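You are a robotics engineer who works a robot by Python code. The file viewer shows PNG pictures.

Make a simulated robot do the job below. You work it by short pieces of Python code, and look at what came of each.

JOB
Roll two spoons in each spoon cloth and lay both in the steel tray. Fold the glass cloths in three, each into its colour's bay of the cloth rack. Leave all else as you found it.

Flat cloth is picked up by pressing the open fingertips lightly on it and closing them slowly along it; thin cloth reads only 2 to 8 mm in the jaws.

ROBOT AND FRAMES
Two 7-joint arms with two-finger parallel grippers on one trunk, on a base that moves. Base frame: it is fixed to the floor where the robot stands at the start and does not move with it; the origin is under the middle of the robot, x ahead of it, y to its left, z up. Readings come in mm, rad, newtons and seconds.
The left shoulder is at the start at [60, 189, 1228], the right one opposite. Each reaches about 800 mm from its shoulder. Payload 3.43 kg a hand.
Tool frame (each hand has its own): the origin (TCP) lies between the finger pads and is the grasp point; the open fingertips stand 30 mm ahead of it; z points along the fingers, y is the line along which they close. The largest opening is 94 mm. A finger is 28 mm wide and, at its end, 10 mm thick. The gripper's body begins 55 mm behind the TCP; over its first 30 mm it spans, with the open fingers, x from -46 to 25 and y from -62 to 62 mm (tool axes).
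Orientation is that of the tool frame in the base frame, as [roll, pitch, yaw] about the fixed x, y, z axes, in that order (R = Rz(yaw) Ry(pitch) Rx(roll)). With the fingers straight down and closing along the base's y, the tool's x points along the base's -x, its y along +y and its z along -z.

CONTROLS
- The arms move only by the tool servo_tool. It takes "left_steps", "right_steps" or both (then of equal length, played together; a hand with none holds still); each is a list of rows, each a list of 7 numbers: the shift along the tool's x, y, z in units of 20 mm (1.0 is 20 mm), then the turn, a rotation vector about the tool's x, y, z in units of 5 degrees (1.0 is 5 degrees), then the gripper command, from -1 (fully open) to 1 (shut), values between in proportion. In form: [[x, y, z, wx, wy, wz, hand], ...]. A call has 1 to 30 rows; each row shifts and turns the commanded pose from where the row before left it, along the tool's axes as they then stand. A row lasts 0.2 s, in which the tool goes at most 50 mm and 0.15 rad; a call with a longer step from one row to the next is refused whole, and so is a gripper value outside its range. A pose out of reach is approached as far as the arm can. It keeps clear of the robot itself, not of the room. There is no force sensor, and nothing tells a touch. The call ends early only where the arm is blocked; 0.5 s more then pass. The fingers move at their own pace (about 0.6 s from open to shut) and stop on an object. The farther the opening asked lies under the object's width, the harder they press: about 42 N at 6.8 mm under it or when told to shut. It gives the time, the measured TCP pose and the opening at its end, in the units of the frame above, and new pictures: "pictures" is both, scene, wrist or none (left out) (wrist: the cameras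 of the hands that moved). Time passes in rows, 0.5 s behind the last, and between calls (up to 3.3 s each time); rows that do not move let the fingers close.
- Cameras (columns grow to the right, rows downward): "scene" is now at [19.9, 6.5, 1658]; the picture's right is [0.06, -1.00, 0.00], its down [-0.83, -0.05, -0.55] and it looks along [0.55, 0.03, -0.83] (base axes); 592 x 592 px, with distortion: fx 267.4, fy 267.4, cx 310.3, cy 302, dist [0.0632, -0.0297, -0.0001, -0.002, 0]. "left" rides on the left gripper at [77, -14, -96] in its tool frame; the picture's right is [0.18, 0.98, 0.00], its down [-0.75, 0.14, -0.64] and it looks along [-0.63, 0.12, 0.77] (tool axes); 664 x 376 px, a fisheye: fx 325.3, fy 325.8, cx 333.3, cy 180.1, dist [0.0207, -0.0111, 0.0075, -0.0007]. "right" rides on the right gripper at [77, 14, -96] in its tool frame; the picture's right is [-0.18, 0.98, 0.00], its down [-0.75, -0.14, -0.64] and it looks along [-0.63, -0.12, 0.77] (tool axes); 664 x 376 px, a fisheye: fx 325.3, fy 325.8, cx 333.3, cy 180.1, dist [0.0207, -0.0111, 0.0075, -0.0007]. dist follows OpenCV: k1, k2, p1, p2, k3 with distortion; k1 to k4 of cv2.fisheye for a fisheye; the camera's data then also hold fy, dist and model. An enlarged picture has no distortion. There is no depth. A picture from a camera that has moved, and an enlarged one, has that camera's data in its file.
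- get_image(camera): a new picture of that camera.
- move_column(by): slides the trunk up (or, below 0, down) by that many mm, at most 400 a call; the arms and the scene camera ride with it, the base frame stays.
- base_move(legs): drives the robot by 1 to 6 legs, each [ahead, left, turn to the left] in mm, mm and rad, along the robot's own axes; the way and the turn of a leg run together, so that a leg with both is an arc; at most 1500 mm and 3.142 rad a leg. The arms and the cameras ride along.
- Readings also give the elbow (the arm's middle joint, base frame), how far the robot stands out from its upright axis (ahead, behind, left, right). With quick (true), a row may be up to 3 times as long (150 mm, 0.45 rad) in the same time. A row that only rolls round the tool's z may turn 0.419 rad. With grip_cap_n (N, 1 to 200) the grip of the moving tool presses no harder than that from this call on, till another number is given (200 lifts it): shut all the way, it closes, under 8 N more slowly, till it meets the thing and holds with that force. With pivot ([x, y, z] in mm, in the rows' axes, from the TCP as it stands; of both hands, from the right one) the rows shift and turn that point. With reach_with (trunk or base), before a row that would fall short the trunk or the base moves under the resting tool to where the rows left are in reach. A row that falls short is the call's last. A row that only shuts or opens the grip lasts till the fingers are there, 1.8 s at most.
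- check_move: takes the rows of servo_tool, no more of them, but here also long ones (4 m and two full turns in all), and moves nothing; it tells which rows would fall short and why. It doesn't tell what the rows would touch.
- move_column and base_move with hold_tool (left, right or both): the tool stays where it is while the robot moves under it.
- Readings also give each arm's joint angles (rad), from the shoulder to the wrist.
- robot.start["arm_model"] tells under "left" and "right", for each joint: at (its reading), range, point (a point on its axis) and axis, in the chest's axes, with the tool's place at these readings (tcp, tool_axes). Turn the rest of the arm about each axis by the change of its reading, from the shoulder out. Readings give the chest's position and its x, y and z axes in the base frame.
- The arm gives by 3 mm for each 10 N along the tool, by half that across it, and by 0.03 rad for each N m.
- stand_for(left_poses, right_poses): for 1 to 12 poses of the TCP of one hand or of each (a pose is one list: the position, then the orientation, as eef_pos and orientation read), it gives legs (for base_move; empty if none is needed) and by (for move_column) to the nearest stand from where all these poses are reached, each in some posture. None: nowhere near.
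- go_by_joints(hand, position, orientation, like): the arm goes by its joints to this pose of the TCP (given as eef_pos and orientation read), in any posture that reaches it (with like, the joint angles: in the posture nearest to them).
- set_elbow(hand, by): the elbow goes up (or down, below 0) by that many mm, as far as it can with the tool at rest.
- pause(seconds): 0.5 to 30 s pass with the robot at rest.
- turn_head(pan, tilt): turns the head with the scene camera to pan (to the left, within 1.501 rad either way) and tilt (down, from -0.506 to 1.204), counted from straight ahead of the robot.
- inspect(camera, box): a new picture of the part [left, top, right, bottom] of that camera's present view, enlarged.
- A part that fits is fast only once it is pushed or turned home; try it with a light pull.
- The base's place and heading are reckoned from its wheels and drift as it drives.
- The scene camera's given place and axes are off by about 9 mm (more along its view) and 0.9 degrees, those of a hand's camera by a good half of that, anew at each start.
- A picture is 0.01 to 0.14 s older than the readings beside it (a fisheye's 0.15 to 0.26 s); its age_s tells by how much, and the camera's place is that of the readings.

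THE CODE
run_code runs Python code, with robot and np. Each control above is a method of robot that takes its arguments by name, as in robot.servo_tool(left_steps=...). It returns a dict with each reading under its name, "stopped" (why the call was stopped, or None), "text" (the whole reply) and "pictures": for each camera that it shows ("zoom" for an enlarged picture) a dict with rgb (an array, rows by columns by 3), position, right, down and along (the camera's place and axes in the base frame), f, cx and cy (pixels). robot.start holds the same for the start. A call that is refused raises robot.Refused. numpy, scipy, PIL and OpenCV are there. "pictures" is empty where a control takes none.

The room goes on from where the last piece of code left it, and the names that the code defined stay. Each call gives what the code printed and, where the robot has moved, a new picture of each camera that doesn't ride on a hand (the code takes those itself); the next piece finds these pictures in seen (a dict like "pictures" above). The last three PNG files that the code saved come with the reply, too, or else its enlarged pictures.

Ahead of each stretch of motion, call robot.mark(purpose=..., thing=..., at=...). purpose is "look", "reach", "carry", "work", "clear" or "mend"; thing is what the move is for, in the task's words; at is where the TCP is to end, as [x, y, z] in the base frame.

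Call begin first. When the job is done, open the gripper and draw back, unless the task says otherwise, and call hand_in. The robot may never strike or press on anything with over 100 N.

Request:
begin()

```text
The code runs in /workdir/runs/start0.
time_s: 0.0
left_eef_pos: [328.7, 425.8, 949.8]
left_orientation: [-3.139, 0.0, 3.141]
left_finger_gap: 94.1
left_joint angles: [0.724, 0.581, 0.504, 1.756, 0.0, 0.3, -0.724]
left_elbow: [243.0, 348.5, 1405.4]
right_eef_pos: [326.3, -127.2, 1003.7]
right_orientation: [-3.139, -0.002, 3.141]
right_finger_gap: 94.1
right_joint angles: [-0.227, 0.374, 0.365, 2.229, 0.0, 0.175, 0.229]
right_elbow: [247.7, -144.6, 1469.6]
trunk travel left (down, up): [-800.0, 190.0]
robot x, y, heading: [-1.6, -0.7, 0.002]
stands out: [382.0, 230.0, 488.0, 266.0]
chest position: [1.5, 1.2, 1227.0]
chest axes: [[1.0, 0.0, -0.0013], [0.0, 1.0, -0.001], [0.0013, 0.001, 1.0]]
head pan, tilt: [0.063, 0.981]
at 0 s; pictures: scene
```

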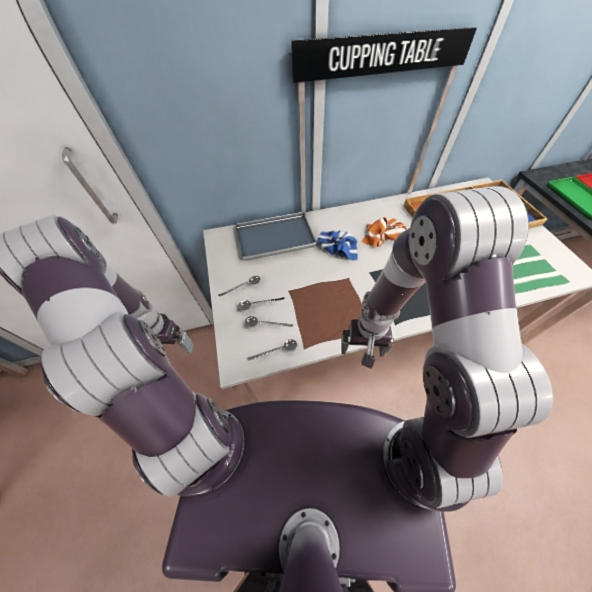

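```python
import numpy as np, cv2, json
from PIL import Image
print(robot.start.keys())
print(robot.start['text'])
print(robot.start['arm_model'])
p=robot.start['pictures']['scene']
print({k:v for k,v in p.items() if k!='rgb'})
def save(p,name):
    Image.fromarray(np.asarray(p['rgb']).astype(np.uint8)).save(name)
a=robot.inspect(camera='scene',box=[190,170,400,400]); save(a['pictures']['zoom'],'z1.png')
print({k:v for k,v in a['pictures']['zoom'].items() if k!='rgb'}, a['pictures']['zoom']['rgb'].shape)
b=robot.inspect(camera='scene',box=[370,140,592,362]); save(b['pictures']['zoom'],'z2.png')
c=robot.get_image(camera='right'); save(c['pictures']['right'],'r.png')
```

```text
dict_keys(['stopped', 'text', 'time_s', 'left_eef_pos', 'left_orientation', 'left_finger_gap', 'left_joint angles', 'left_elbow', 'right_eef_pos', 'right_orientation', 'right_finger_gap', 'right_joint angles', 'right_elbow', 'trunk travel left (down, up)', 'robot x, y, heading', 'stands out', 'chest position', 'chest axes', 'head pan, tilt', 'pictures', 'arm_model'])
time_s: 0.0
left_eef_pos: [328.7, 425.8, 949.8]
left_orientation: [-3.139, 0.0, 3.141]
left_finger_gap: 94.1
left_joint angles: [0.724, 0.581, 0.504, 1.756, 0.0, 0.3, -0.724]
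left_elbow: [243.0, 348.5, 1405.4]
right_eef_pos: [326.3, -127.2, 1003.7]
right_orientation: [-3.139, -0.002, 3.141]
right_finger_gap: 94.1
right_joint angles: [-0.227, 0.374, 0.365, 2.229, 0.0, 0.175, 0.229]
right_elbow: [247.7, -144.6, 1469.6]
trunk travel left (down, up): [-800.0, 190.0]
robot x, y, heading: [-1.6, -0.7, 0.002]
stands out: [382.0, 230.0, 488.0, 266.0]
chest position: [1.5, 1.2, 1227.0]
chest axes: [[1.0, 0.0, -0.0013], [0.0, 1.0, -0.001], [0.0013, 0.001, 1.0]]
head pan, tilt: [0.063, 0.981]
{'left': {'at': [0.72396, 0.58119, 0.50457, 1.7551, 0.00052, 0.30072, -0.72466], 'range': [[-2.25147, 2.25147], [-0.31416, 2.70526], [-0.45379, 1.65806], [0.03491, 2.56563], [-2.86234, 2.86234], [-2.00713, 0.95993], [-3.00197, 3.00197]], 'point': [[58.5, 187.7, -99.3], [58.4, 187.6, 0.7], [123.5, 245.2, 133.5], [240.8, 348.9, 177.1], [284.9, 387.9, 104.8], [326.0, 424.2, -70.8], [326.1, 424.3, -140.8]], 'axis': [[-0.0013, -0.001, 1.0], [-0.6624, 0.7492, -0.0001], [-0.6624, 0.7492, -0.0001], [-0.6624, 0.7492, -0.0001], [-0.2232, -0.1972, 0.9546], [-0.6628, 0.7488, -0.0003], [-0.0015, -0.0009, 1.0]], 'slides': [False, False, False, False, False, False, False], 'tcp': [326.3, 424.4, -275.8], 'tool_axes': [[-1.0, 0.0001, -0.0015], [0.0001, 1.0, 0.0009], [0.0015, 0.0009, -1.0]]}, 'right': {'at': [-0.22742, 0.37385, 0.36408, 2.22913, -0.00087, 0.17436, 0.22811], 'range': [[-2.25147, 2.25147], [-0.31416, 2.70526], [-0.45379, 1.65806], [0.03491, 2.56563], [-2.86234, 2.86234], [-2.00713, 0.95993], [-3.00197, 3.00197]], 'point': [[58.5, -189.9, -99.7], [58.4, -190.0, 0.3], [114.7, -177.1, 148.2], [243.6, -147.3, 242.5], [291.6, -136.2, 163.4], [323.0, -128.8, -17.7], [323.1, -128.7, -87.7]], 'axis': [[0.0013, 0.001, -1.0], [-0.2255, 0.9742, 0.0007], [-0.2255, 0.9742, 0.0007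], [-0.2255, 0.9742, 0.0007], [0.1705, 0.0401, -0.9845], [-0.2263, 0.9741, 0.0005], [0.0015, 0.0009, -1.0]], 'slides': [False, False, False, False, False, False, False], 'tcp': [323.3, -128.6, -222.7], 'tool_axes': [[-1.0, 0.0, -0.0015], [0.0, 1.0, 0.0009], [0.0015, 0.0009, -1.0]]}}
{'position': array([  19.9,    6.5, 1658. ]), 'right': array([ 6.190e-02, -9.981e-01,  9.000e-04]), 'down': array([-0.8303, -0.052 , -0.5549]), 'along': array([ 0.5539,  0.0336, -0.8319]), 'f': 267.4, 'cx': 310.3, 'cy': 302.0, 'fy': 267.4, 'dist': array([ 0.0632, -0.0297, -0.0001, -0.002 ,  0.    ]), 'model': 'radial', 'age_s': 0.079}
{'position': array([  19.9,    6.5, 1658. ]), 'right': array([ 6.190e-02, -9.981e-01,  9.000e-04]), 'down': array([-0.8303, -0.052 , -0.5549]), 'along': array([ 0.5539,  0.0336, -0.8319]), 'f': 695.9, 'cx': 334.1, 'cy': 338.9, 'age_s': 0.079} (592, 592, 3)
at 0 s; pictures: z1.png, z2.png, r.png
```

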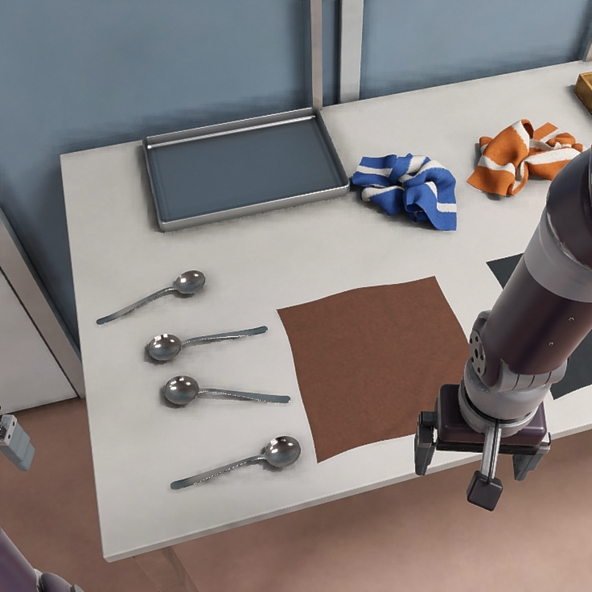

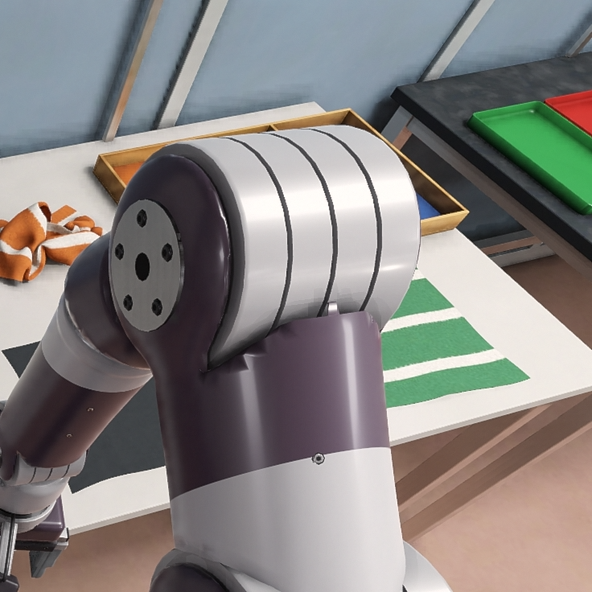

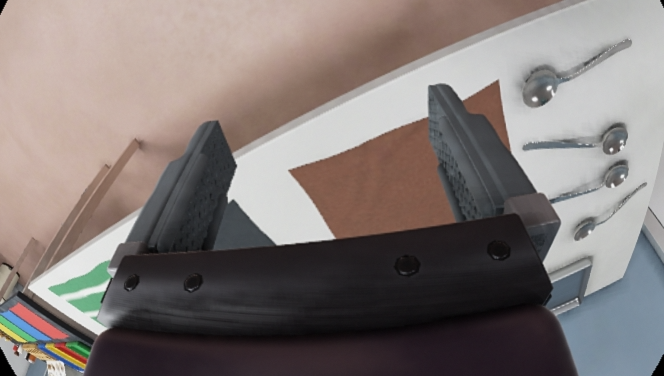

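```python
import pickle
l=robot.get_image(camera='left'); save(l['pictures']['left'],'l.png')
print({k:v for k,v in l['pictures']['left'].items() if k!='rgb'})
print({k:v for k,v in c['pictures']['right'].items() if k!='rgb'})
S0=robot.start['pictures']['scene']; R0=c['pictures']['right']; L0=l['pictures']['left']
def ray(p,u,v):
    K=np.array([[p['f'],0,p['cx']],[0,p.get('fy',p['f']),p['cy']],[0,0,1.]])
    pt=np.array([[[u,v]]],float)
    if 'dist' in p and p.get('model')=='radial':
        x,y=cv2.undistortPointsIter(pt,K,np.array(p['dist']),None,None,(3,100,1e-9))[0,0]
    elif 'dist' in p:
        xd=(u-p['cx'])/K[0,0]; yd=(v-p['cy'])/K[1,1]; td=np.hypot(xd,yd); k=p['dist']; t=td
        for _ in range(30):
            t=td/(1+k[0]*t**2+k[1]*t**4+k[2]*t**6+k[3]*t**8)
        s=np.sin(t)/max(td,1e-12)
        d=np.array(p['right'])*xd*s+np.array(p['down'])*yd*s+np.array(p['along'])*np.cos(t)
        return d/np.linalg.norm(d)
    else:
        x=(u-p['cx'])/p['f']; y=(v-p['cy'])/p['f']
    d=np.array(p['right'])*x+np.array(p['down'])*y+np.array(p['along'])
    return d/np.linalg.norm(d)
def onz(p,u,v,z):
    d=ray(p,u,v); o=np.array(p['position']); return o+d*(z-o[2])/d[2]
def proj(p,P):
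    P=np.atleast_2d(np.array(P,float))-np.array(p['position'])
    X=P@np.array(p['right']);Y=P@np.array(p['down']);Z=P@np.array(p['along'])
    fy=p.get('fy',p['f'])
    if 'dist' in p and p.get('model')=='radial':
        x=X/Z;y=Y/Z;k1,k2,p1,p2,k3=p['dist'];r2=x*x+y*y;rad=1+k1*r2+k2*r2**2+k3*r2**3
        xd=x*rad+2*p1*x*y+p2*(r2+2*x*x);yd=y*rad+p1*(r2+2*y*y)+2*p2*x*y
        bad=(r2>2.2)|(Z<=0); xd[bad]=-99; yd[bad]=-99
    elif 'dist' in p:
        r=np.hypot(X,Y);t=np.arctan2(r,Z);k=p['dist'];td=t*(1+k[0]*t**2+k[1]*t**4+k[2]*t**6+k[3]*t**8)
        xd=X/np.maximum(r,1e-9)*td;yd=Y/np.maximum(r,1e-9)*td
    else:
        xd=X/Z;yd=Y/Z
    return np.c_[xd*p['f']+p['cx'],yd*fy+p['cy']]
def tri(obs):
    A=np.zeros((3,3));b=np.zeros(3);L=[]
    for p,u,v in obs:
        d=ray(p,u,v);o=np.array(p['position']);M=np.eye(3)-np.outer(d,d);A+=M;b+=M@o;L.append((M,o))
    X=np.linalg.solve(A,b); return X,[round(float(np.linalg.norm(M@(X-o))),1) for M,o in L]
np.set_printoptions(precision=1,suppress=True,linewidth=150)
Z1=a['pictures']['zoom'];Z2=b['pictures']['zoom']
print(tri([(Z1,317,463),(R0,499,80)]))
print(tri([(Z1,171,486),(R0,632,43)]))
print(tri([(Z1,291,399),(R0,524,146)]))
print(tri([(Z1,97,322),(R0,647,183)]))
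```

```text
{'position': array([ 251.1,  411.7, 1045.8]), 'right': array([-1.839e-01,  9.829e-01,  9.000e-04]), 'down': array([0.7548, 0.1406, 0.6406]), 'along': array([ 0.6296,  0.1184, -0.7678]), 'f': 325.3, 'cx': 333.3, 'cy': 180.1, 'fy': 325.8, 'dist': array([ 0.0207, -0.0111,  0.0075, -0.0007]), 'model': 'fisheye', 'age_s': 0.204}
{'position': array([ 248.1, -112.5, 1100.5]), 'right': array([ 0.1831,  0.9831, -0.0032]), 'down': array([ 0.7557, -0.1385,  0.6402]), 'along': array([ 0.6289, -0.1197, -0.7682]), 'f': 325.3, 'cx': 333.3, 'cy': 180.1, 'fy': 325.8, 'dist': array([ 0.0207, -0.0111,  0.0075, -0.0007]), 'model': 'fisheye', 'age_s': 0.237}
(array([406.7,  53.2, 767.3]), [0.0, 0.0])
(array([353.5, 241.5, 788.6]), [0.3, 0.3])
(array([500.3,  97.3, 776.3]), [0.9, 0.9])
(array([614.4, 406.3, 783.7]), [3.5, 3.5])
at 0 s; pictures: l.png
```

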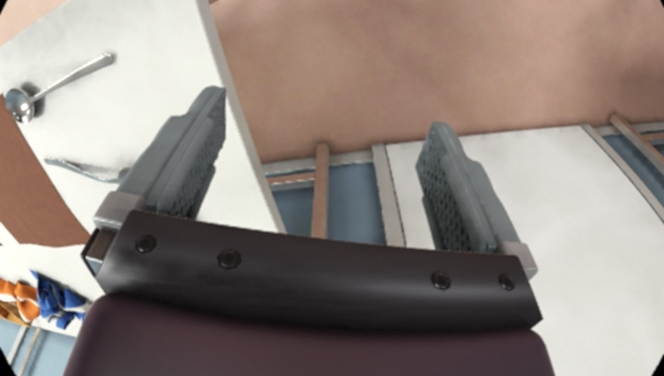

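```python
def ortho(p,z,x0,x1,y0,y1,res=1.0,frame=None,grid=50):
    # image up = +x, left = +y (of frame)
    xs=np.arange(x1,x0,-res); ys=np.arange(y1,y0,-res)
    X,Y=np.meshgrid(xs,ys,indexing='ij')
    P=np.stack([X.ravel(),Y.ravel(),np.full(X.size,z)],1)
    if frame is not None: P=frame(P)
    uv=proj(p,P).astype(np.float32)
    im=cv2.remap(np.ascontiguousarray(p['rgb']).astype(np.uint8),uv[:,0].reshape(X.shape),uv[:,1].reshape(X.shape),cv2.INTER_CUBIC)
    if grid:
        ov=im.copy()
        for gx in np.arange(np.ceil(x0/grid)*grid,x1,grid):
            r=int(round((x1-gx)/res)); cv2.line(ov,(0,r),(im.shape[1],r),(255,255,0),1); cv2.putText(im,str(int(gx)),(2,r-2),0,0.35,(255,0,0),1);cv2.putText(ov,str(int(gx)),(2,r-2),0,0.35,(255,0,0),1)
        for gy in np.arange(np.ceil(y0/grid)*grid,y1,grid):
            r=int(round((y1-gy)/res)); cv2.line(ov,(r,0),(r,im.shape[0]),(255,255,0),1); cv2.putText(im,str(int(gy)),(r+2,10),0,0.35,(255,0,0),1);cv2.putText(ov,str(int(gy)),(r+2,10),0,0.35,(255,0,0),1)
        im=cv2.addWeighted(im,0.75,ov,0.25,0)
    return im
def sv(im,name): Image.fromarray(im).save(name)
sv(ortho(S0,767,100,1200,-1500,600,res=2,grid=100),'o.png')
for nm,(p,u,v) in dict(tNL=(Z1,104,558),tFL=(Z1,61,154),tFR=(Z2,315,101),tn=(Z1,592,426),tNR=(Z2,592,386),tR=(Z2,592,365)).items(): print(nm,onz(p,u,v,767))
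```

```text
tNL [260.6 313.8 767. ]
tFL [996.  577.8 767. ]
tFR [1514.2 -904.8  767. ]
tn [ 487.6 -332.5  767. ]
tNR [  767.1 -1105.    767. ]
tR [  810.  -1126.2   767. ]
at 0 s; pictures: o.png
```

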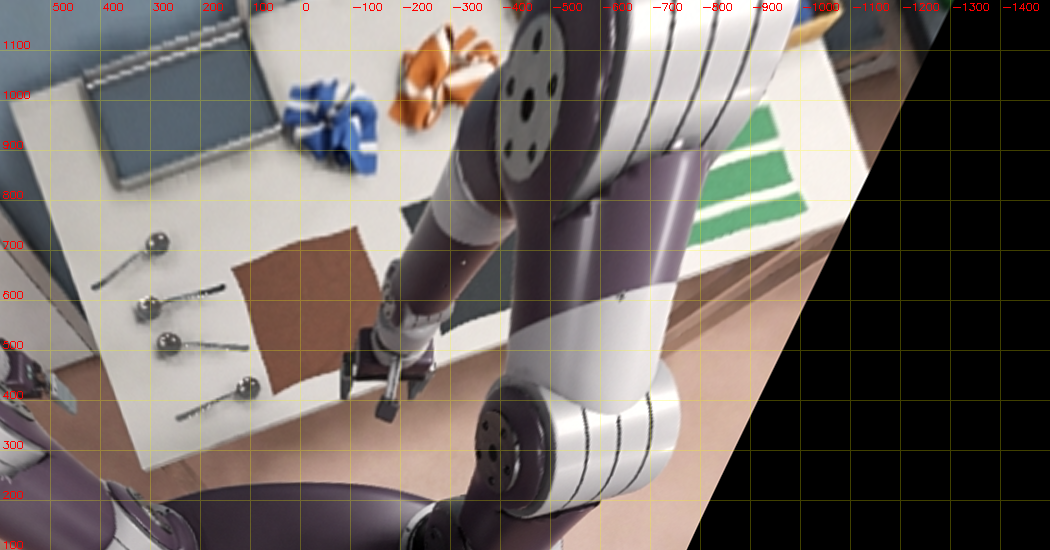

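```python
a=robot.inspect(camera='scene',box=[310,190,410,290]); save(a['pictures']['zoom'],'z1.png'); Z3=a['pictures']['zoom']
b=robot.inspect(camera='scene',box=[390,160,490,260]); save(b['pictures']['zoom'],'z2.png'); Z4=b['pictures']['zoom']
b=robot.inspect(camera='scene',box=[480,160,592,310]); save(b['pictures']['zoom'],'z3.png'); Z5=b['pictures']['zoom']
```

```text
at 0 s; pictures: z1.png, z2.png, z3.png
```

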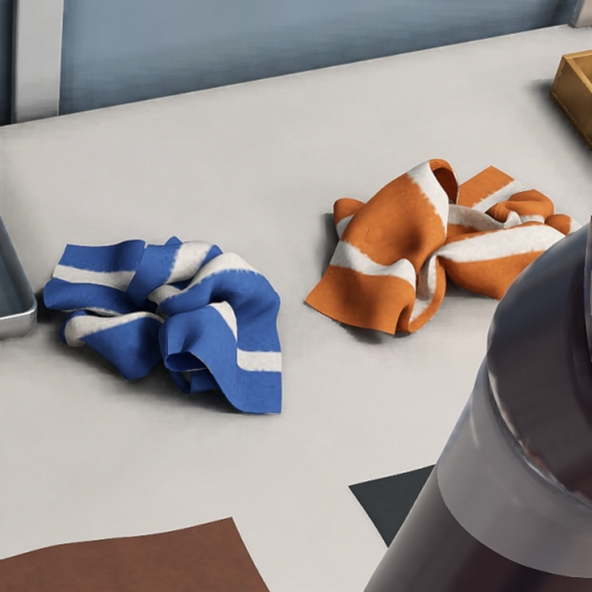

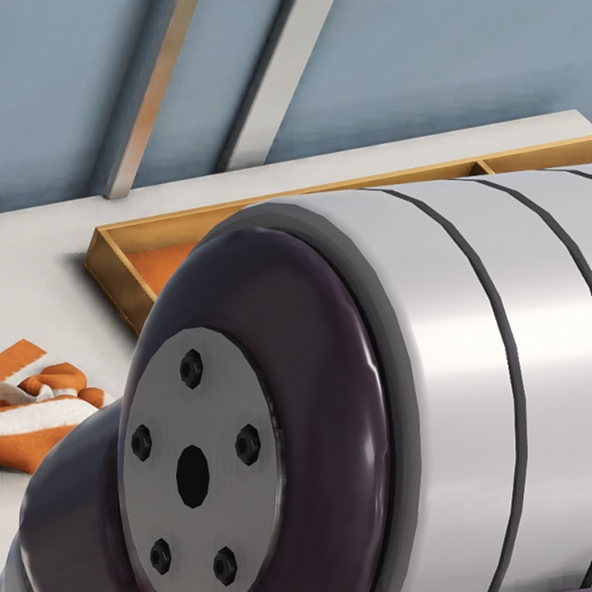

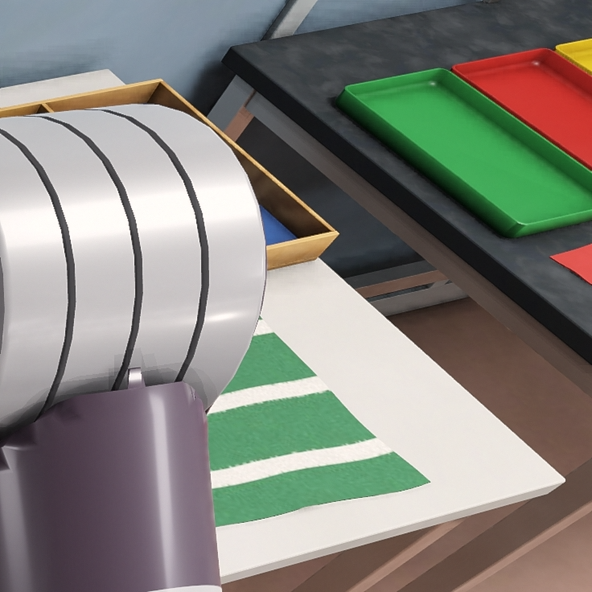

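```python
from scipy.spatial.transform import Rotation as Rot, Slerp
TH=0.342; TO=np.array([260.6,313.8,0.])
def RT(): return Rot.from_euler('z',TH).as_matrix()
def t2b(P): return np.array(P,float)@RT().T+TO
def b2t(P): return (np.array(P,float)-TO)@RT()
ST=robot.start
def leg_to(u,v,head=None):
    x,y,h=ST['robot x, y, heading']
    head=TH if head is None else head
    d=t2b([u,v,0])[:2]-np.array([x,y]); c,s=np.cos(h),np.sin(h)
    d=np.array([c*d[0]+s*d[1],-s*d[0]+c*d[1]]); th=head-h
    if abs(th)>1e-4:
        M=np.array([[np.sin(th),-(1-np.cos(th))],[1-np.cos(th),np.sin(th)]])/th
        d=np.linalg.solve(M,d)
    return [float(d[0]),float(d[1]),float(th)]
leg=leg_to(-205,-470); print(leg)
robot.mark(purpose='reach',thing='spoons',at=t2b([123,-44,950]).tolist())
ST=robot.base_move(legs=[leg]); print(ST['text'])
```

```text
[190.54606306066492, -234.04992446878938, 0.34]
time_s: 1.9
left_eef_pos: [393.7, 308.3, 949.8]
left_orientation: [3.141, -0.003, -2.795]
left_finger_gap: 94.1
left_joint angles: [0.726, 0.578, 0.506, 1.759, 0.003, 0.298, -0.73]
left_elbow: [335.9, 209.2, 1401.2]
right_eef_pos: [579.3, -213.1, 1003.6]
right_orientation: [3.139, -0.003, -2.796]
right_finger_gap: 94.1
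right_joint angles: [-0.229, 0.37, 0.365, 2.234, -0.003, 0.173, 0.232]
right_elbow: [508.7, -257.7, 1472.1]
trunk travel left (down, up): [-800.0, 190.0]
robot x, y, heading: [226.1, -202.1, 0.348]
stands out: [383.0, 249.0, 485.0, 270.0]
chest position: [233.0, -202.3, 1227.4]
chest axes: [[0.9402, 0.3406, -0.0035], [-0.3405, 0.9402, 0.0023], [0.0041, -0.0009, 1.0]]
head pan, tilt: [0.061, 0.981]
at 2 s; pictures: scene
```

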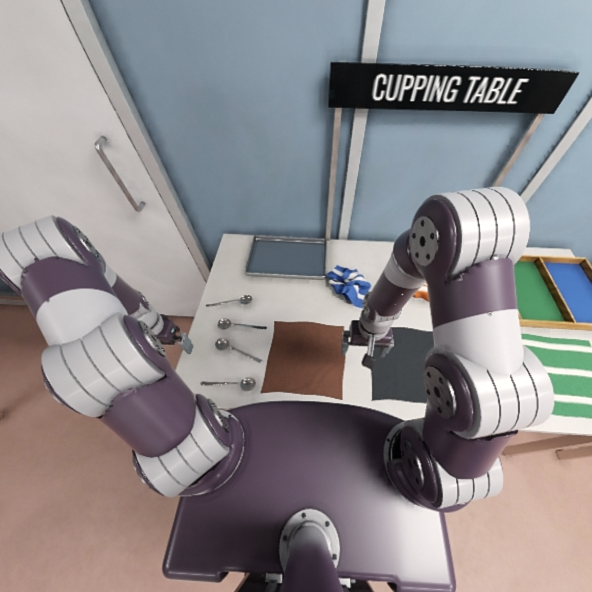

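```python
def zoom(cam,box,name=None):
    p=robot.inspect(camera=cam,box=[int(b) for b in box])['pictures']['zoom']
    if name: save(p,name)
    return p
def img(cam,name=None):
    p=robot.get_image(camera=cam)['pictures'][cam]
    if name: save(p,name)
    return p
A1=zoom('scene',[180,270,320,410],'z1.png')
LA=img('left','l.png'); RA=img('right','r.png')
A2=zoom('scene',[250,290,380,420]); A3=zoom('scene',[210,200,380,370]); A4=zoom('scene',[340,300,460,420]); A5=zoom('scene',[440,240,592,440])
save(A1,'z1.png');save(LA,'l.png');save(RA,'r.png')
```

```text
at 2 s; pictures: z1.png, l.png, r.png
```

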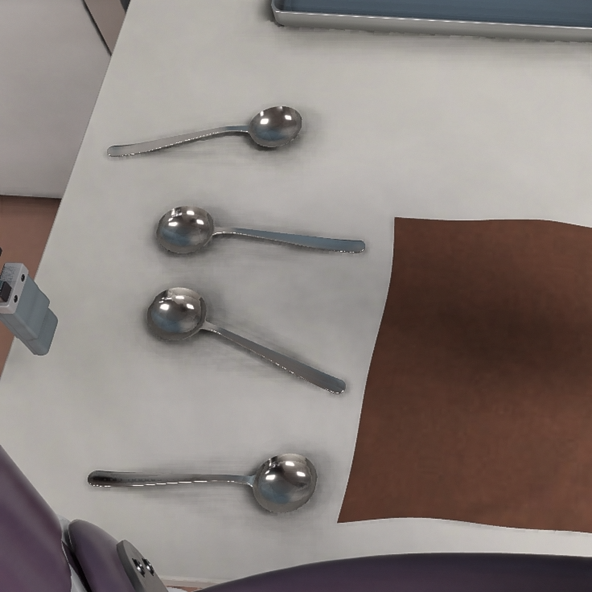

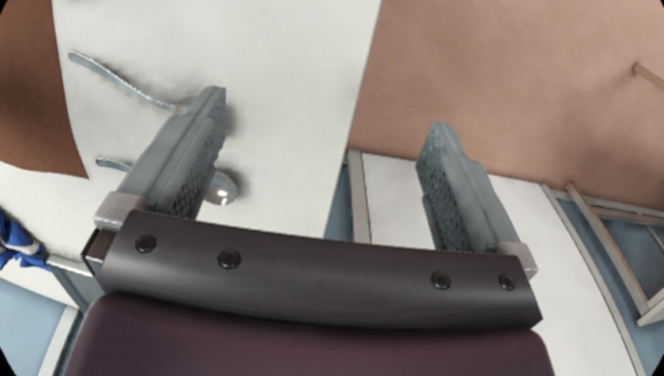

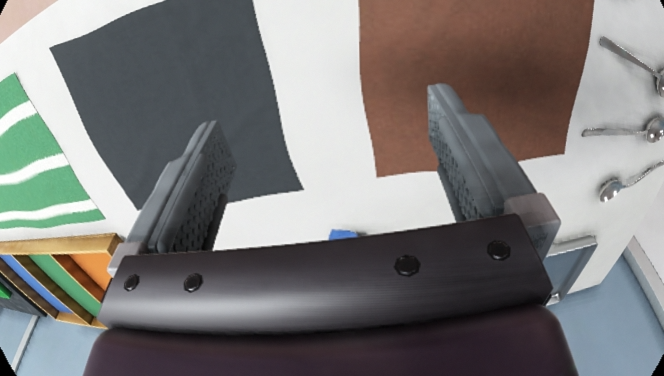

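```python
save(A2,'z2.png');save(A3,'z3.png');save(A5,'z5.png')
```

```text
at 2 s; pictures: z2.png, z3.png, z5.png
```

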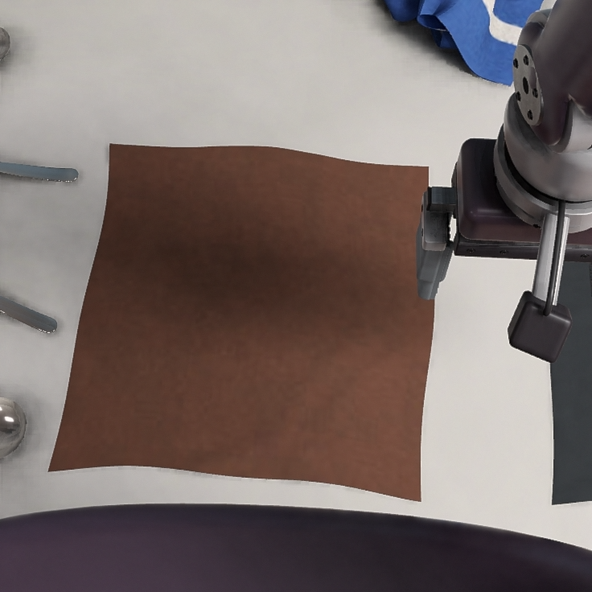

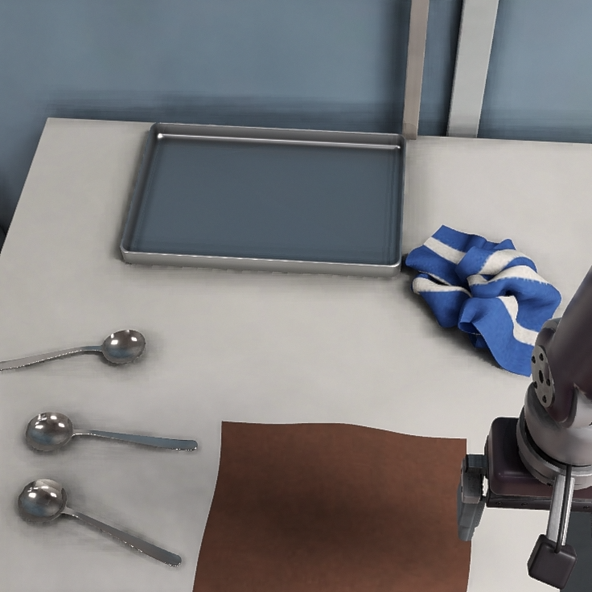

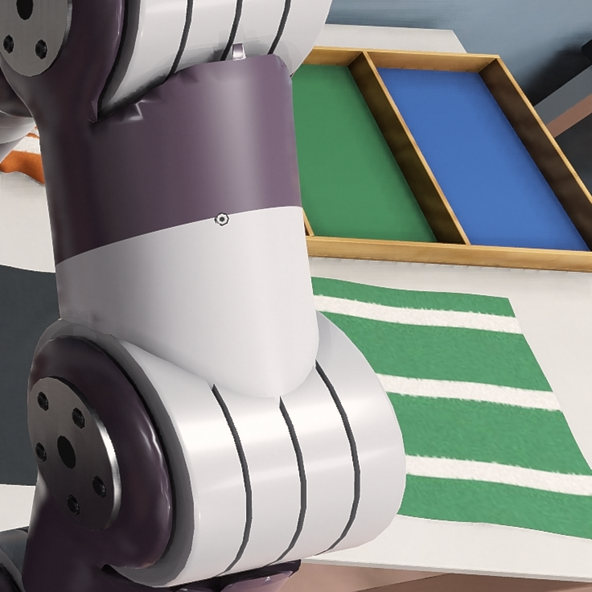

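```python
from scipy.optimize import least_squares
CAL={k:np.zeros(6) for k in ('scene','left','right')}
def tag(p,cam,stand): p['cam']=cam; p['stand']=stand; return p
for p in (S0,Z1,Z2,Z3,Z4,Z5): tag(p,'scene',0)
tag(R0,'right',0);tag(L0,'left',0)
for p in (A1,A2,A3,A4,A5): tag(p,'scene',1)
tag(RA,'right',1);tag(LA,'left',1)
def corr(p,c=None,s=None):
    c=CAL[p['cam']] if c is None else c
    M=np.c_[p['right'],p['down'],p['along']].astype(float)
    U,_,Vt=np.linalg.svd(M); M=U@Vt
    pos=np.array(p['position'],float)+M@c[:3]; M=M@Rot.from_rotvec(np.radians(c[3:])).as_matrix()
    if s is not None:
        Rz=Rot.from_euler('z',np.radians(s[2])).as_matrix(); pos=Rz@pos+np.array([s[0],s[1],0]); M=Rz@M
    q=dict(p); q.update(position=pos,right=M[:,0],down=M[:,1],along=M[:,2]); return q
OBS={
'bNL':[(Z1,317,463),(R0,499,80),(A2,48,471),(A1,338,522)],
'bFL':[(Z1,277,310),(A2,109,144),(A1,395,217),(LA,85,178),(RA,565,153)],
'bFR':[(Z1,435,276),(A2,429,167),(RA,377,177)],
'bNR':[(R0,289,170),(A2,421,501)],
'dFL':[(Z1,486,262),(RA,304,189),(Z3,348,485)],
'dNL':[(A2,552,505),(R0,232,199)],
's1t':[(Z1,171,486),(R0,632,43),(A1,88,479),(L0,114,57)],
's2t':[(Z1,291,399),(R0,524,146),(A1,345,389),(LA,69,55),(RA,600,40),(L0,45,160)],
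's3t':[(Z1,268,328),(A1,366,247),(LA,96,161),(RA,583,133)],
's4t':[(Z1,97,322),(A1,107,152),(R0,647,183)],
'tFL':[(Z1,61,154),(A3,48,118)],
}
FLAT={'bNL':1.5,'bFL':1.5,'bFR':1.5,'bNR':1.5,'dFL':1.5,'dNL':1.5,'tFL':0}
def BA(OBS,FLAT,known={},zprior=(767,20),ref=1,verbose=True):
    names=list(OBS); stands=sorted({p['stand'] for n in names for p,_,_ in OBS[n]}-{ref})
    X0=[]
    for n in names:
        if n in known: X0.append(np.array(known[n][0],float))
        elif n in FLAT: X0.append(onz(OBS[n][0][0],OBS[n][0][1],OBS[n][0][2],zprior[0]))
        else: X0.append(tri(OBS[n])[0])
    x0=np.r_[np.zeros(18),zprior[0],np.zeros(3*len(stands)),np.ravel(X0)]
    def un(x):
        C=dict(scene=x[:6],left=x[6:12],right=x[12:18]); zt=x[18]
        S={s:x[19+3*i:22+3*i] for i,s in enumerate(stands)}; S[ref]=np.zeros(3)
        return C,zt,S,x[19+3*len(stands):].reshape(-1,3)
    def res(x,det=False):
        C,zt,S,X=un(x); r=[C['scene']/[5,5,8,.55,.55,.55],C['left']/[3,3,4,.33,.33,.33],C['right']/[3,3,4,.33,.33,.33],[(zt-zprior[0])/zprior[1]]]
        for s in stands: r.append(S[s]/[6,6,.5])
        cache={};D={}
        for n,P in zip(names,X):
            D[n]=[]
            for p,u,v in OBS[n]:
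                if id(p) not in cache: cache[id(p)]=corr(p,C[p['cam']],S[p['stand']])
                e=proj(cache[id(p)],P)[0]-[u,v]; sg=max(1.2,p['f']/600)
                r.append(e/sg); D[n].append(np.round(e,1).tolist())
            if n in FLAT: r.append([(P[2]-zt-FLAT[n])/0.7])
            if n in known: r.append((P-known[n][0])/known[n][1])
        return D if det else np.concatenate(r)
    o=least_squares(res,x0,loss='soft_l1'); C,zt,S,X=un(o.x)
    cov=np.linalg.inv(o.jac.T@o.jac)
    if verbose:
        print('zt',round(zt,1),'+-',np.sqrt(cov[18,18]).round(1)); 
        for k in C: print(k,np.round(C[k],2).tolist())
        print(S); D=res(o.x,True)
        for n,P in zip(names,X): print(n,b2t(P),D[n])
    return C,zt,S,dict(zip(names,X))
C,zt,S,X=BA(OBS,FLAT)
```

```text
zt 798.0 +- 4.8
scene [-0.34, -1.21, -9.27, 0.1, 0.98, 0.38]
left [-0.01, -0.66, -0.1, -0.01, -0.06, 0.04]
right [0.49, 0.18, 3.01, -0.12, 0.08, -0.19]
{0: array([ 8.2, -6.9,  0.3]), 1: array([0., 0., 0.])}
bNL [  38.6 -312.3  799.5] [[0.2, 1.0], [0.5, 1.0], [0.6, -0.0], [-0.3, 0.4]]
bFL [ 300.9 -322.4  799.7] [[0.1, 0.1], [1.7, -1.1], [0.6, -0.4], [1.0, -0.4], [0.8, -0.7]]
bFR [ 296.2 -581.2  799.6] [[0.2, 0.2], [0.7, -3.0], [0.3, -1.2]]
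bNR [  32.3 -569.6  799.4] [[-0.5, 0.7], [-1.2, 0.2]]
dFL [ 301.3 -671.4  799.5] [[-0.1, -0.1], [0.3, 0.1], [1.2, 0.4]]
dNL [  34.3 -660.7  799.6] [[0.7, 0.6], [0.8, 0.0]]
s1t [  62.5 -116.5  794.9] [[-2.2, 2.1], [-0.8, -0.5], [0.3, -1.1], [-0.6, 0.8]]
s2t [ 145.9 -301.6  795.8] [[-1.6, 0.6], [-1.5, 3.3], [0.8, -2.7], [1.7, -1.1], [0.4, -1.5], [-0.8, 1.1]]
s3t [ 273.3 -299.8  797.5] [[-0.9, 0.4], [-0.3, -2.6], [-0.7, -0.3], [-0.5, -0.6]]
s4t [354.7 -53.1 796.4] [[-0.6, 1.5], [0.5, -0.0], [-0.1, 1.7]]
tFL [749.9 -31.2 798. ] [[0.3, 0.4], [-0.3, -0.6]]
at 2 s; pictures: none, as the robot has not moved
```

```python
CAL.update(C); ZT=zt
def cz(p,u,v,z=None): return b2t(onz(corr(p),u,v,ZT if z is None else z))
print('table far', cz(A3,48,118), cz(A3,592,143), cz(A5,452,29)); print('left edge',cz(A1,126,0),cz(A1,0,378)); print('near',cz(A1,160,586),cz(A5,340,560),cz(A5,592,578))
for nm,(u,v) in dict(s1b=(285,484),s1n=(250,480),s1t=(88,479),s2b=(176,314),s2n=(207,326),s2t=(345,389),s3b=(185,231),s3n=(216,234),s3t=(366,247),s4b=(276,127),s4n=(248,128),s4t=(107,152)).items():
    print(nm,cz(A1,u,v,ZT+(2 if nm[2]=='t' else 14)))
print('bowl w',cz(A1,253,484,ZT+14)-cz(A1,317,484,ZT+14),cz(A1,285,454,ZT+14)-cz(A1,285,514,ZT+14))
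print('tray',[cz(A3,u,v,ZT+20) for u,v in [(120,250),(153,123),(406,135),(402,267)]])
print('rack',[cz(A5,u,v,ZT+35) for u,v in [(364,53),(498,58),(467,247),(311,238)]])
print('green',cz(A5,508,297),cz(A5,592,540))
print('dark',cz(RA,50,48),cz(RA,304,189),cz(A2,552,505))
SA=tag(seen['scene'],'scene',1)
sv(ortho(corr(SA),ZT,-50,850,-1600,50,res=1.5,frame=t2b,grid=100),'o.png')
sv(ortho(corr(A1),ZT+10,0,450,-420,0,res=0.6,frame=t2b,grid=50),'o2.png')
```

```text
table far [748.8 -31.9 798. ] [ 745.5 -752.9  798. ] [  739.5 -1578.    798. ]
left edge [531.7 -24.4 798. ] [136.6 -25.5 798. ]
near [ -12.8 -190.9  798. ] [  -16.5 -1119.2   798. ] [  -19.8 -1361.9   798. ]
s1b [  61.1 -271.1  812. ]
s1n [  62.7 -244.4  812. ]
s1t [  60.2 -118.6  800. ]
s2b [ 193.3 -157.8  812. ]
s2n [ 184.3 -185.2  812. ]
s2t [ 142.  -302.2  800. ]
s3b [ 269.8 -147.5  812. ]
s3n [ 268.4 -174.4  812. ]
s3t [ 269.5 -300.9  800. ]
s4b [ 380.3 -205.   812. ]
s4n [ 377.7 -180.   812. ]
s4t [352.4 -54.4 800. ]
bowl w [-2.6 47.7  0. ] [44.4  8.1  0. ]
tray [array([ 511.9, -176.9,  818. ]), array([ 726.3, -179.6,  818. ]), array([ 724.2, -507.9,  818. ]), array([ 505.8, -507.2,  818. ])]
rack [array([  646.8, -1386.6,   833. ]), array([  648.5, -1571.8,   833. ]), array([  334.5, -1380.9,   833. ]), array([  336.4, -1198.7,   833. ])]
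green [  288.9 -1435.1   798. ] [   16.1 -1381.8   798. ]
dark [  38.9 -923.4  798. ] [ 302.3 -672.1  798. ] [  35.  -660.6  798. ]
at 2 s; pictures: o.png, o2.png
```

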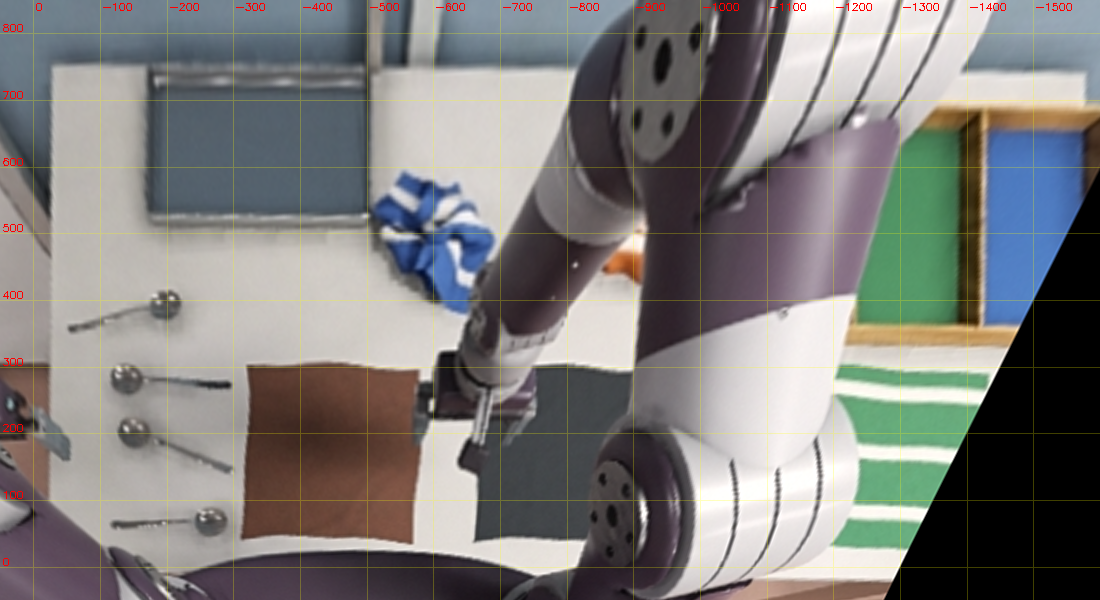

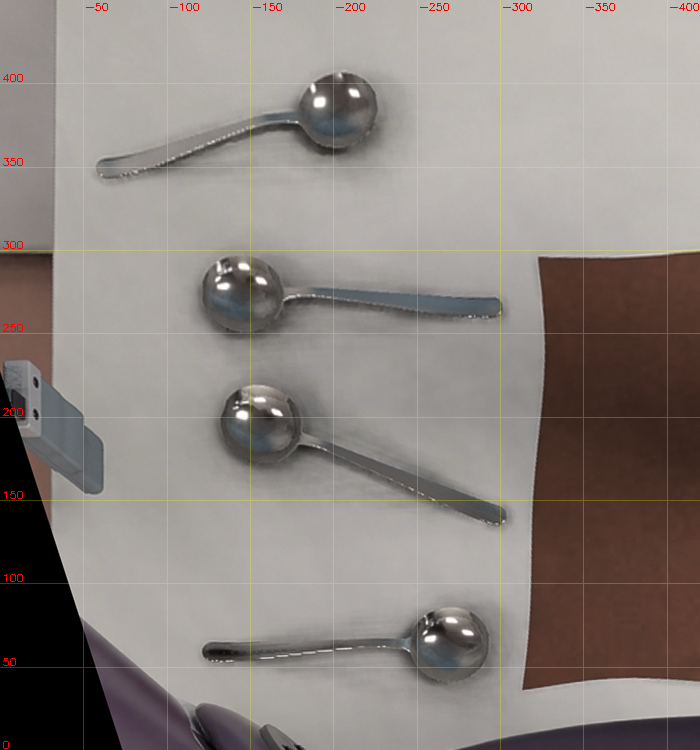

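```python
R0T=np.array([[-1,0,0],[0,1,0],[0,0,-1.]])
def RR(psi=0,fwd=0,side=0):
    # psi: yaw (deg); fwd>0: fingers point away from robot (+u); side>0: fingers point to the left (+v)
    return Rot.from_euler('y',-fwd,degrees=True).as_matrix()@Rot.from_euler('x',side,degrees=True).as_matrix()@Rot.from_euler('z',psi,degrees=True).as_matrix()@R0T
def meas(h,st=None):
    st=ST if st is None else st
    return b2t(st[h+'_eef_pos']), RT().T@Rot.from_euler('xyz',st[h+'_orientation']).as_matrix()
GAP={'left':94.,'right':94.}; CMD={}
def sync():
    for h in ('left','right'): CMD[h]=meas(h)
sync()
def gcmd(gap): return float(np.clip(1-gap/47.,-1,1))
def dense(h,wps,r=40):
    # wps: list of (p,R,gap[,r]); None keeps the former. Rounded corners.
    P=[CMD[h][0]];Rs=[CMD[h][1]];G=[GAP[h]];rad=[0]
    for w in wps:
        w=list(w)+[None]*(4-len(w))
        P.append(P[-1] if w[0] is None else np.array(w[0],float));Rs.append(Rs[-1] if w[1] is None else w[1]);G.append(G[-1] if w[2] is None else w[2]);rad.append(r if w[3] is None else w[3])
    P=np.array(P);n=len(P)-1;sl=Slerp(np.arange(n+1),Rot.from_matrix(np.array(Rs)))
    L=np.maximum(np.linalg.norm(np.diff(P,axis=0),axis=1),1e-6)
    ts=[];ps=[]
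    def lin(t):
        i=min(int(t),n-1);return P[i]+(t-i)*(P[i+1]-P[i])
    cur=0
    for i in range(1,n+1):
        if i<n and rad[i]>0:
            a=min(rad[i]/L[i-1],0.5 if i>1 else 0.9);b=min(rad[i]/L[i],0.5 if i<n-1 else 0.9)
        else: a=b=0
        for t in np.linspace(cur,i-a,30): ts.append(t);ps.append(lin(t))
        if a>0:
            A,B=lin(i-a),lin(i+b)
            for s in np.linspace(0,1,30)[1:]:
                ps.append((1-s)**2*A+2*s*(1-s)*P[i]+s*s*B);ts.append((1-s)**2*(i-a)+2*s*(1-s)*i+s*s*(i+b))
        cur=i+b
    ts=np.clip(np.array(ts),0,n)
    return np.array(ps),sl(ts),np.interp(ts,np.arange(n+1),G)
def cost(D,v,w,gs):
    ps,rs,g=D
    return np.r_[0,np.cumsum(np.maximum.reduce([np.linalg.norm(np.diff(ps,axis=0),axis=1)/v,(rs[:-1].inv()*rs[1:]).magnitude()/w,np.abs(np.diff(g))/gs])+1e-9)]
def prof(N,ramp):
    wt=np.ones(N)
    for i in range(N): wt[i]=min(1,(i+1)/(ramp[0]+1),(N-i)/(ramp[1]+1))
    return wt
def plan(left=None,right=None,v=42,w=0.135,gs=30,r=40,ramp=(1,2),N=None):
    D={h:dense(h,x,r) for h,x in (('left',left),('right',right)) if x}
    Cs={h:cost(D[h],v,w,gs) for h in D}; tot=max(c[-1] for c in Cs.values())
    if N is None:
        N=1
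        while prof(N,ramp).sum()<tot-1e-6: N+=1
    wt=prof(N,ramp); s=np.cumsum(wt)/wt.sum(); out={}
    for h in D:
        ps,rs,g=D[h];c=Cs[h];q=np.clip(s*c[-1],0,c[-1])
        Rq=Slerp(c,rs)(q).as_matrix()
        out[h]=[(np.array([np.interp(x,c,ps[:,k]) for k in range(3)]),Rq[i],float(np.interp(x,c,g))) for i,x in enumerate(q)]
    return out
def torows(h,seq,start=None):
    p,R=CMD[h] if start is None else start; rows=[]
    for p2,R2,g in seq:
        rows.append([float(x) for x in np.r_[R.T@(np.array(p2)-p)/20,np.degrees(Rot.from_matrix(R.T@R2).as_rotvec())/5,gcmd(g)]]);p,R=np.array(p2),R2
    return rows
def status():
    for h in ('left','right'):
        p,R=meas(h); print(h,'at',p,'err',p-CMD[h][0],'rot err',np.degrees(Rot.from_matrix(R@CMD[h][1].T).as_rotvec()),'gap',ST[h+'_finger_gap'],'q',np.round(ST[h+'_joint angles'],2).tolist())
    print('t',ST['time_s'],'stopped',ST['stopped'],'base',b2t(ST['robot x, y, heading'][:2]+[0])[:2] if isinstance(ST['robot x, y, heading'],list) else b2t(np.r_[ST['robot x, y, heading'][:2],0])[:2],'chest z',ST['chest position'][2],'out',ST['stands out'])
def run(seqs,show=True,**kw):
    global ST
    n=len(next(iter(seqs.values())))
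    for i in range(0,n,30):
        args={h+'_steps':torows(h,s[i:i+30]) for h,s in seqs.items()}
        ST=robot.servo_tool(**args,**kw)
        if ST['stopped']:
            print('STOPPED',ST['text']); 
            for h,s in seqs.items(): GAP[h]=s[i:i+30][-1][2]
            sync(); return False
        for h,s in seqs.items():
            e=s[i:i+30][-1]; CMD[h]=(np.array(e[0],float),e[1]); GAP[h]=e[2]
    if show: status()
    return True
def check(seqs):
    n=len(next(iter(seqs.values()))); idx=sorted(set(np.linspace(0,n-1,min(n,30)).round().astype(int)))
    r=robot.check_move(**{h+'_steps':torows(h,[s[i] for i in idx]) for h,s in seqs.items()}); print(n,'rows:',r['text']); return r
def checkw(**k):
    r=robot.check_move(**{h+'_steps':torows(h,[(np.array(p,float),R,GAP[h]) for p,R in s]) for h,s in k.items()}); print(r['text']); return r
def mark(purpose,thing,p): robot.mark(purpose=purpose,thing=thing,at=[float(x) for x in t2b(p)])
status()
checkw(right=[([62,-222,900],RR(90)),([62,-222,836],RR(90)),([62,-222,900],RR(90)),([146,-827,900],RR(90)),([146,-827,836],RR(90)),([146,-827,900],RR(90)),([177,-207,900],RR(70)),([177,-207,836],RR(70)),([177,-207,900],RR(70)),([146,-767,900],RR(90))])
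checkw(left=[([269,-197,900],RR(-90)),([269,-197,836],RR(-90)),([146,-417,900],RR(-90)),([372,-157,900],RR(-80)),([372,-157,836],RR(-80)),([146,-477,900],RR(-90))])
```

```text
left at [123.5 -49.8 949.8] err [0. 0. 0.] rot err [0. 0. 0.] gap 94.1 q [0.73, 0.58, 0.51, 1.76, 0.0, 0.3, -0.73]
right at [ 123.5 -603.3 1003.6] err [0. 0. 0.] rot err [0. 0. 0.] gap 94.1 q [-0.23, 0.37, 0.36, 2.23, -0.0, 0.17, 0.23]
t 1.9 stopped None base [-205.5 -474.5] chest z 1227.4 out [383.0, 249.0, 485.0, 270.0]
every row is in reach
every row is in reach
at 2 s; pictures: scene
```

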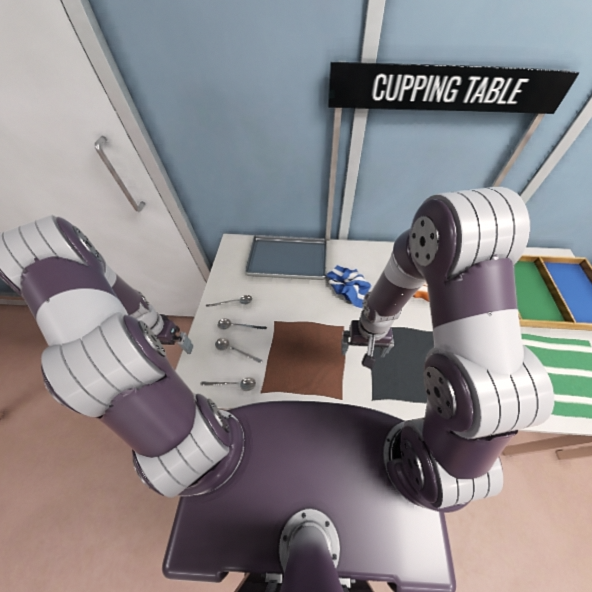

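```python
mark('reach','spoon',[62,-222,836])
run(plan(right=[([62,-260,945],RR(85),55),([62,-222,885],RR(90),45)],r=60))
RB=tag(img('right','r.png'),'right',1)
SB=tag(zoom('scene',[370,290,510,430],'z1.png'),'scene',1)
SB2=tag(zoom('scene',[320,220,592,440],'z2.png'),'scene',1)
```

```text
left at [121.6 -47.8 949.2] err [-1.9  2.1 -0.6] rot err [-0.1 -0.1  0.1] gap 94.1 q [0.72, 0.58, 0.5, 1.76, -0.0, 0.3, -0.72]
right at [  58.8 -221.   885. ] err [-3.2  1.  -0. ] rot err [-0.   0.1  0.1] gap 44.7 q [-1.14, 1.16, 0.16, 1.25, 0.0, 0.58, -0.44]
t 6.2 stopped None base [-205.5 -474.5] chest z 1227.6 out [382.0, 249.0, 488.0, 273.0]
at 6 s; pictures: scene, r.png, z1.png, z2.png
```

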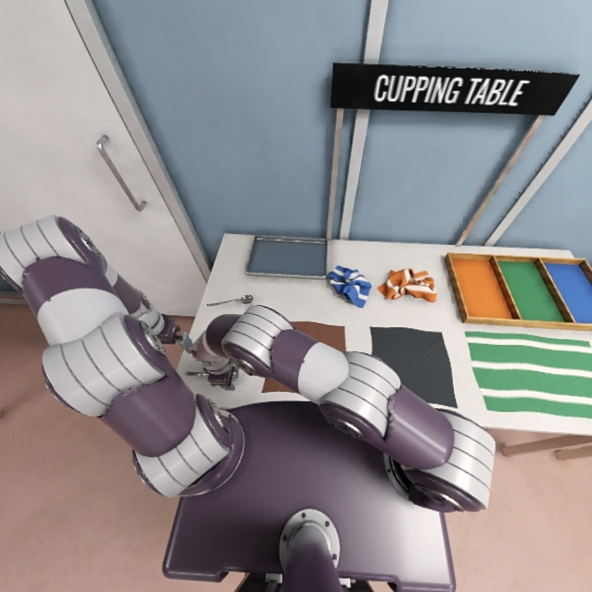

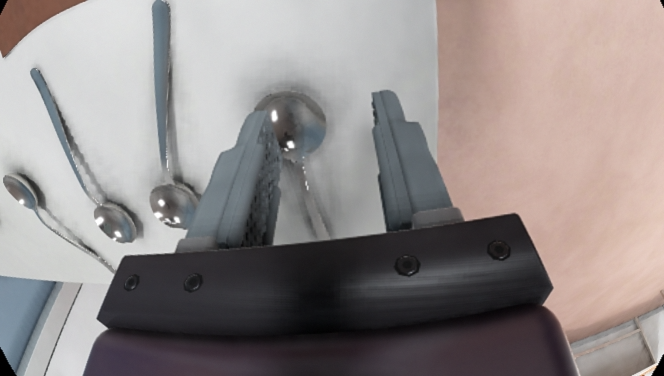

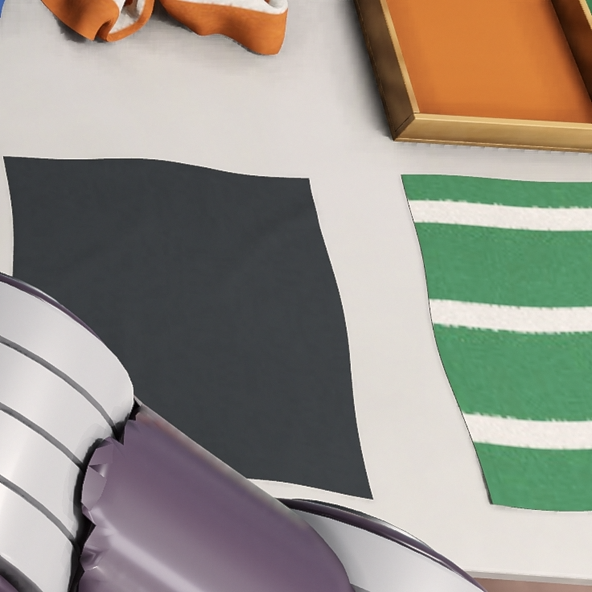

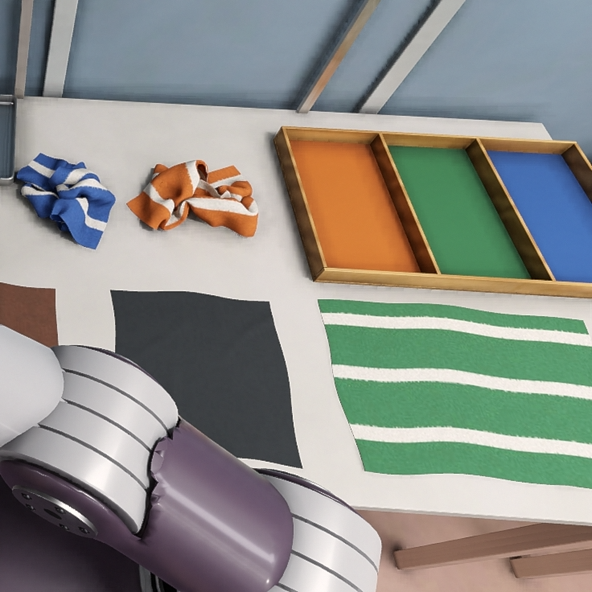

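```python
OBS['dFL'].append((SB,4,156)); OBS['dNR']=[(SB,373,499),(RA,50,48)]; OBS['gFL']=[(SB,401,175),(RA,106,219)]; OBS['gNL']=[(SB,492,504),(RA,15,73)]
OBS['s3t'].append((RB,35,68))
OBS['s1b']=[(A1,285,484),(RB,291,122),(R0,541,87),(Z1,282,451)]
OBS['s3b']=[(A1,185,231),(RB,115,222),(R0,616,175),(Z1,164,347)]
OBS['s4b']=[(A1,276,127),(RB,22,191),(R0,584,229),(Z1,190,282),(RA,611,190)]
FLAT.update(dNR=1.5,gFL=1.5,gNL=1.5,s1t=1.5,s2t=1.5,s3t=1.5,s4t=1.5)
C,zt,S,X=BA(OBS,FLAT,zprior=(798,20)); CAL.update(C); ZT=zt
RBz=zoom('right',[220,60,420,260],'rz.png'); tag(RBz,'right',1)
o1=ortho(corr(RB),ZT+14,0,300,-330,-100,res=0.5,frame=t2b,grid=20); o2=ortho(corr(A1),ZT+14,0,300,-330,-100,res=0.5,frame=t2b,grid=20)
sv(np.hstack([o1,o2]),'o.png')
sv(ortho(corr(SB2),ZT,-50,780,-1620,-480,res=1.1,frame=t2b,grid=50),'o2.png')
```

```text
zt 796.2 +- 3.8
scene [-8.48, -13.74, -7.23, -0.54, 1.13, 0.06]
left [0.83, -0.45, 1.53, 0.0, 0.07, -0.01]
right [6.13, -0.54, 0.63, -0.09, -0.06, -0.01]
{0: array([ 6.8, -6.4,  0.3]), 1: array([0., 0., 0.])}
bNL [  40.7 -306.9  797.7] [[-0.5, 1.8], [-0.4, 1.6], [0.3, -0.1], [-0.5, 0.3]]
bFL [ 302.2 -316.8  798. ] [[-0.2, 0.2], [1.6, -0.7], [0.5, -0.1], [3.2, -0.2], [-0.2, -1.2]]
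bFR [ 298.4 -576.2  797.7] [[0.1, 0.2], [0.7, -1.7], [0.3, -0.7]]
bNR [  34.6 -566.1  797.5] [[0.1, 2.0], [-0.6, 1.6]]
dFL [ 302.5 -666.7  797.7] [[0.2, 0.4], [0.8, 0.1], [2.0, 1.7], [0.3, -2.0]]
dNL [  36.4 -657.3  797.6] [[0.6, 2.9], [2.2, 1.0]]
s1t [  62.6 -112.3  797.6] [[-2.0, 2.2], [-0.9, -0.5], [-0.1, -1.5], [-1.0, 0.9]]
s2t [ 146.1 -296.8  797.6] [[-1.5, 0.8], [-1.4, 3.8], [0.4, -2.2], [1.9, -1.1], [0.2, -1.2], [-1.2, 1.9]]
s3t [ 272.2 -295.5  797.6] [[-0.2, 1.0], [0.4, -0.7], [-0.3, -0.9], [-1.2, -1.7], [-2.4, 2.5]]
s4t [352.9 -49.4 797.7] [[-0.2, 1.2], [0.5, -0.6], [0.1, 0.5]]
tFL [744.  -27.1 796.2] [[0.4, 0.2], [-0.4, -0.4]]
dNR [  34.6 -919.2  797.6] [[0.2, -2.1], [-0.5, -1.2]]
gFL [  305.6 -1008.1   797.7] [[0.1, -1.2], [-0.1, -1.3]]
gNL [   36.  -1006.4   797.7] [[0.6, -1.5], [0.1, -1.7]]
s1b [  69.9 -258.3  799. ] [[-5.3, -5.2], [0.2, -92.2], [0.2, 1.2], [-6.1, 3.2]]
s3b [ 274.8 -140.9  806.1] [[0.9, -2.1], [1.0, -0.0], [0.3, 1.3], [0.2, 1.2]]
s4b [ 383.8 -198.9  807.5] [[0.6, -1.2], [0.6, 0.3], [0.5, 2.4], [0.4, 0.4], [-0.5, -1.4]]
at 6 s; pictures: rz.png, o.png, o2.png
```

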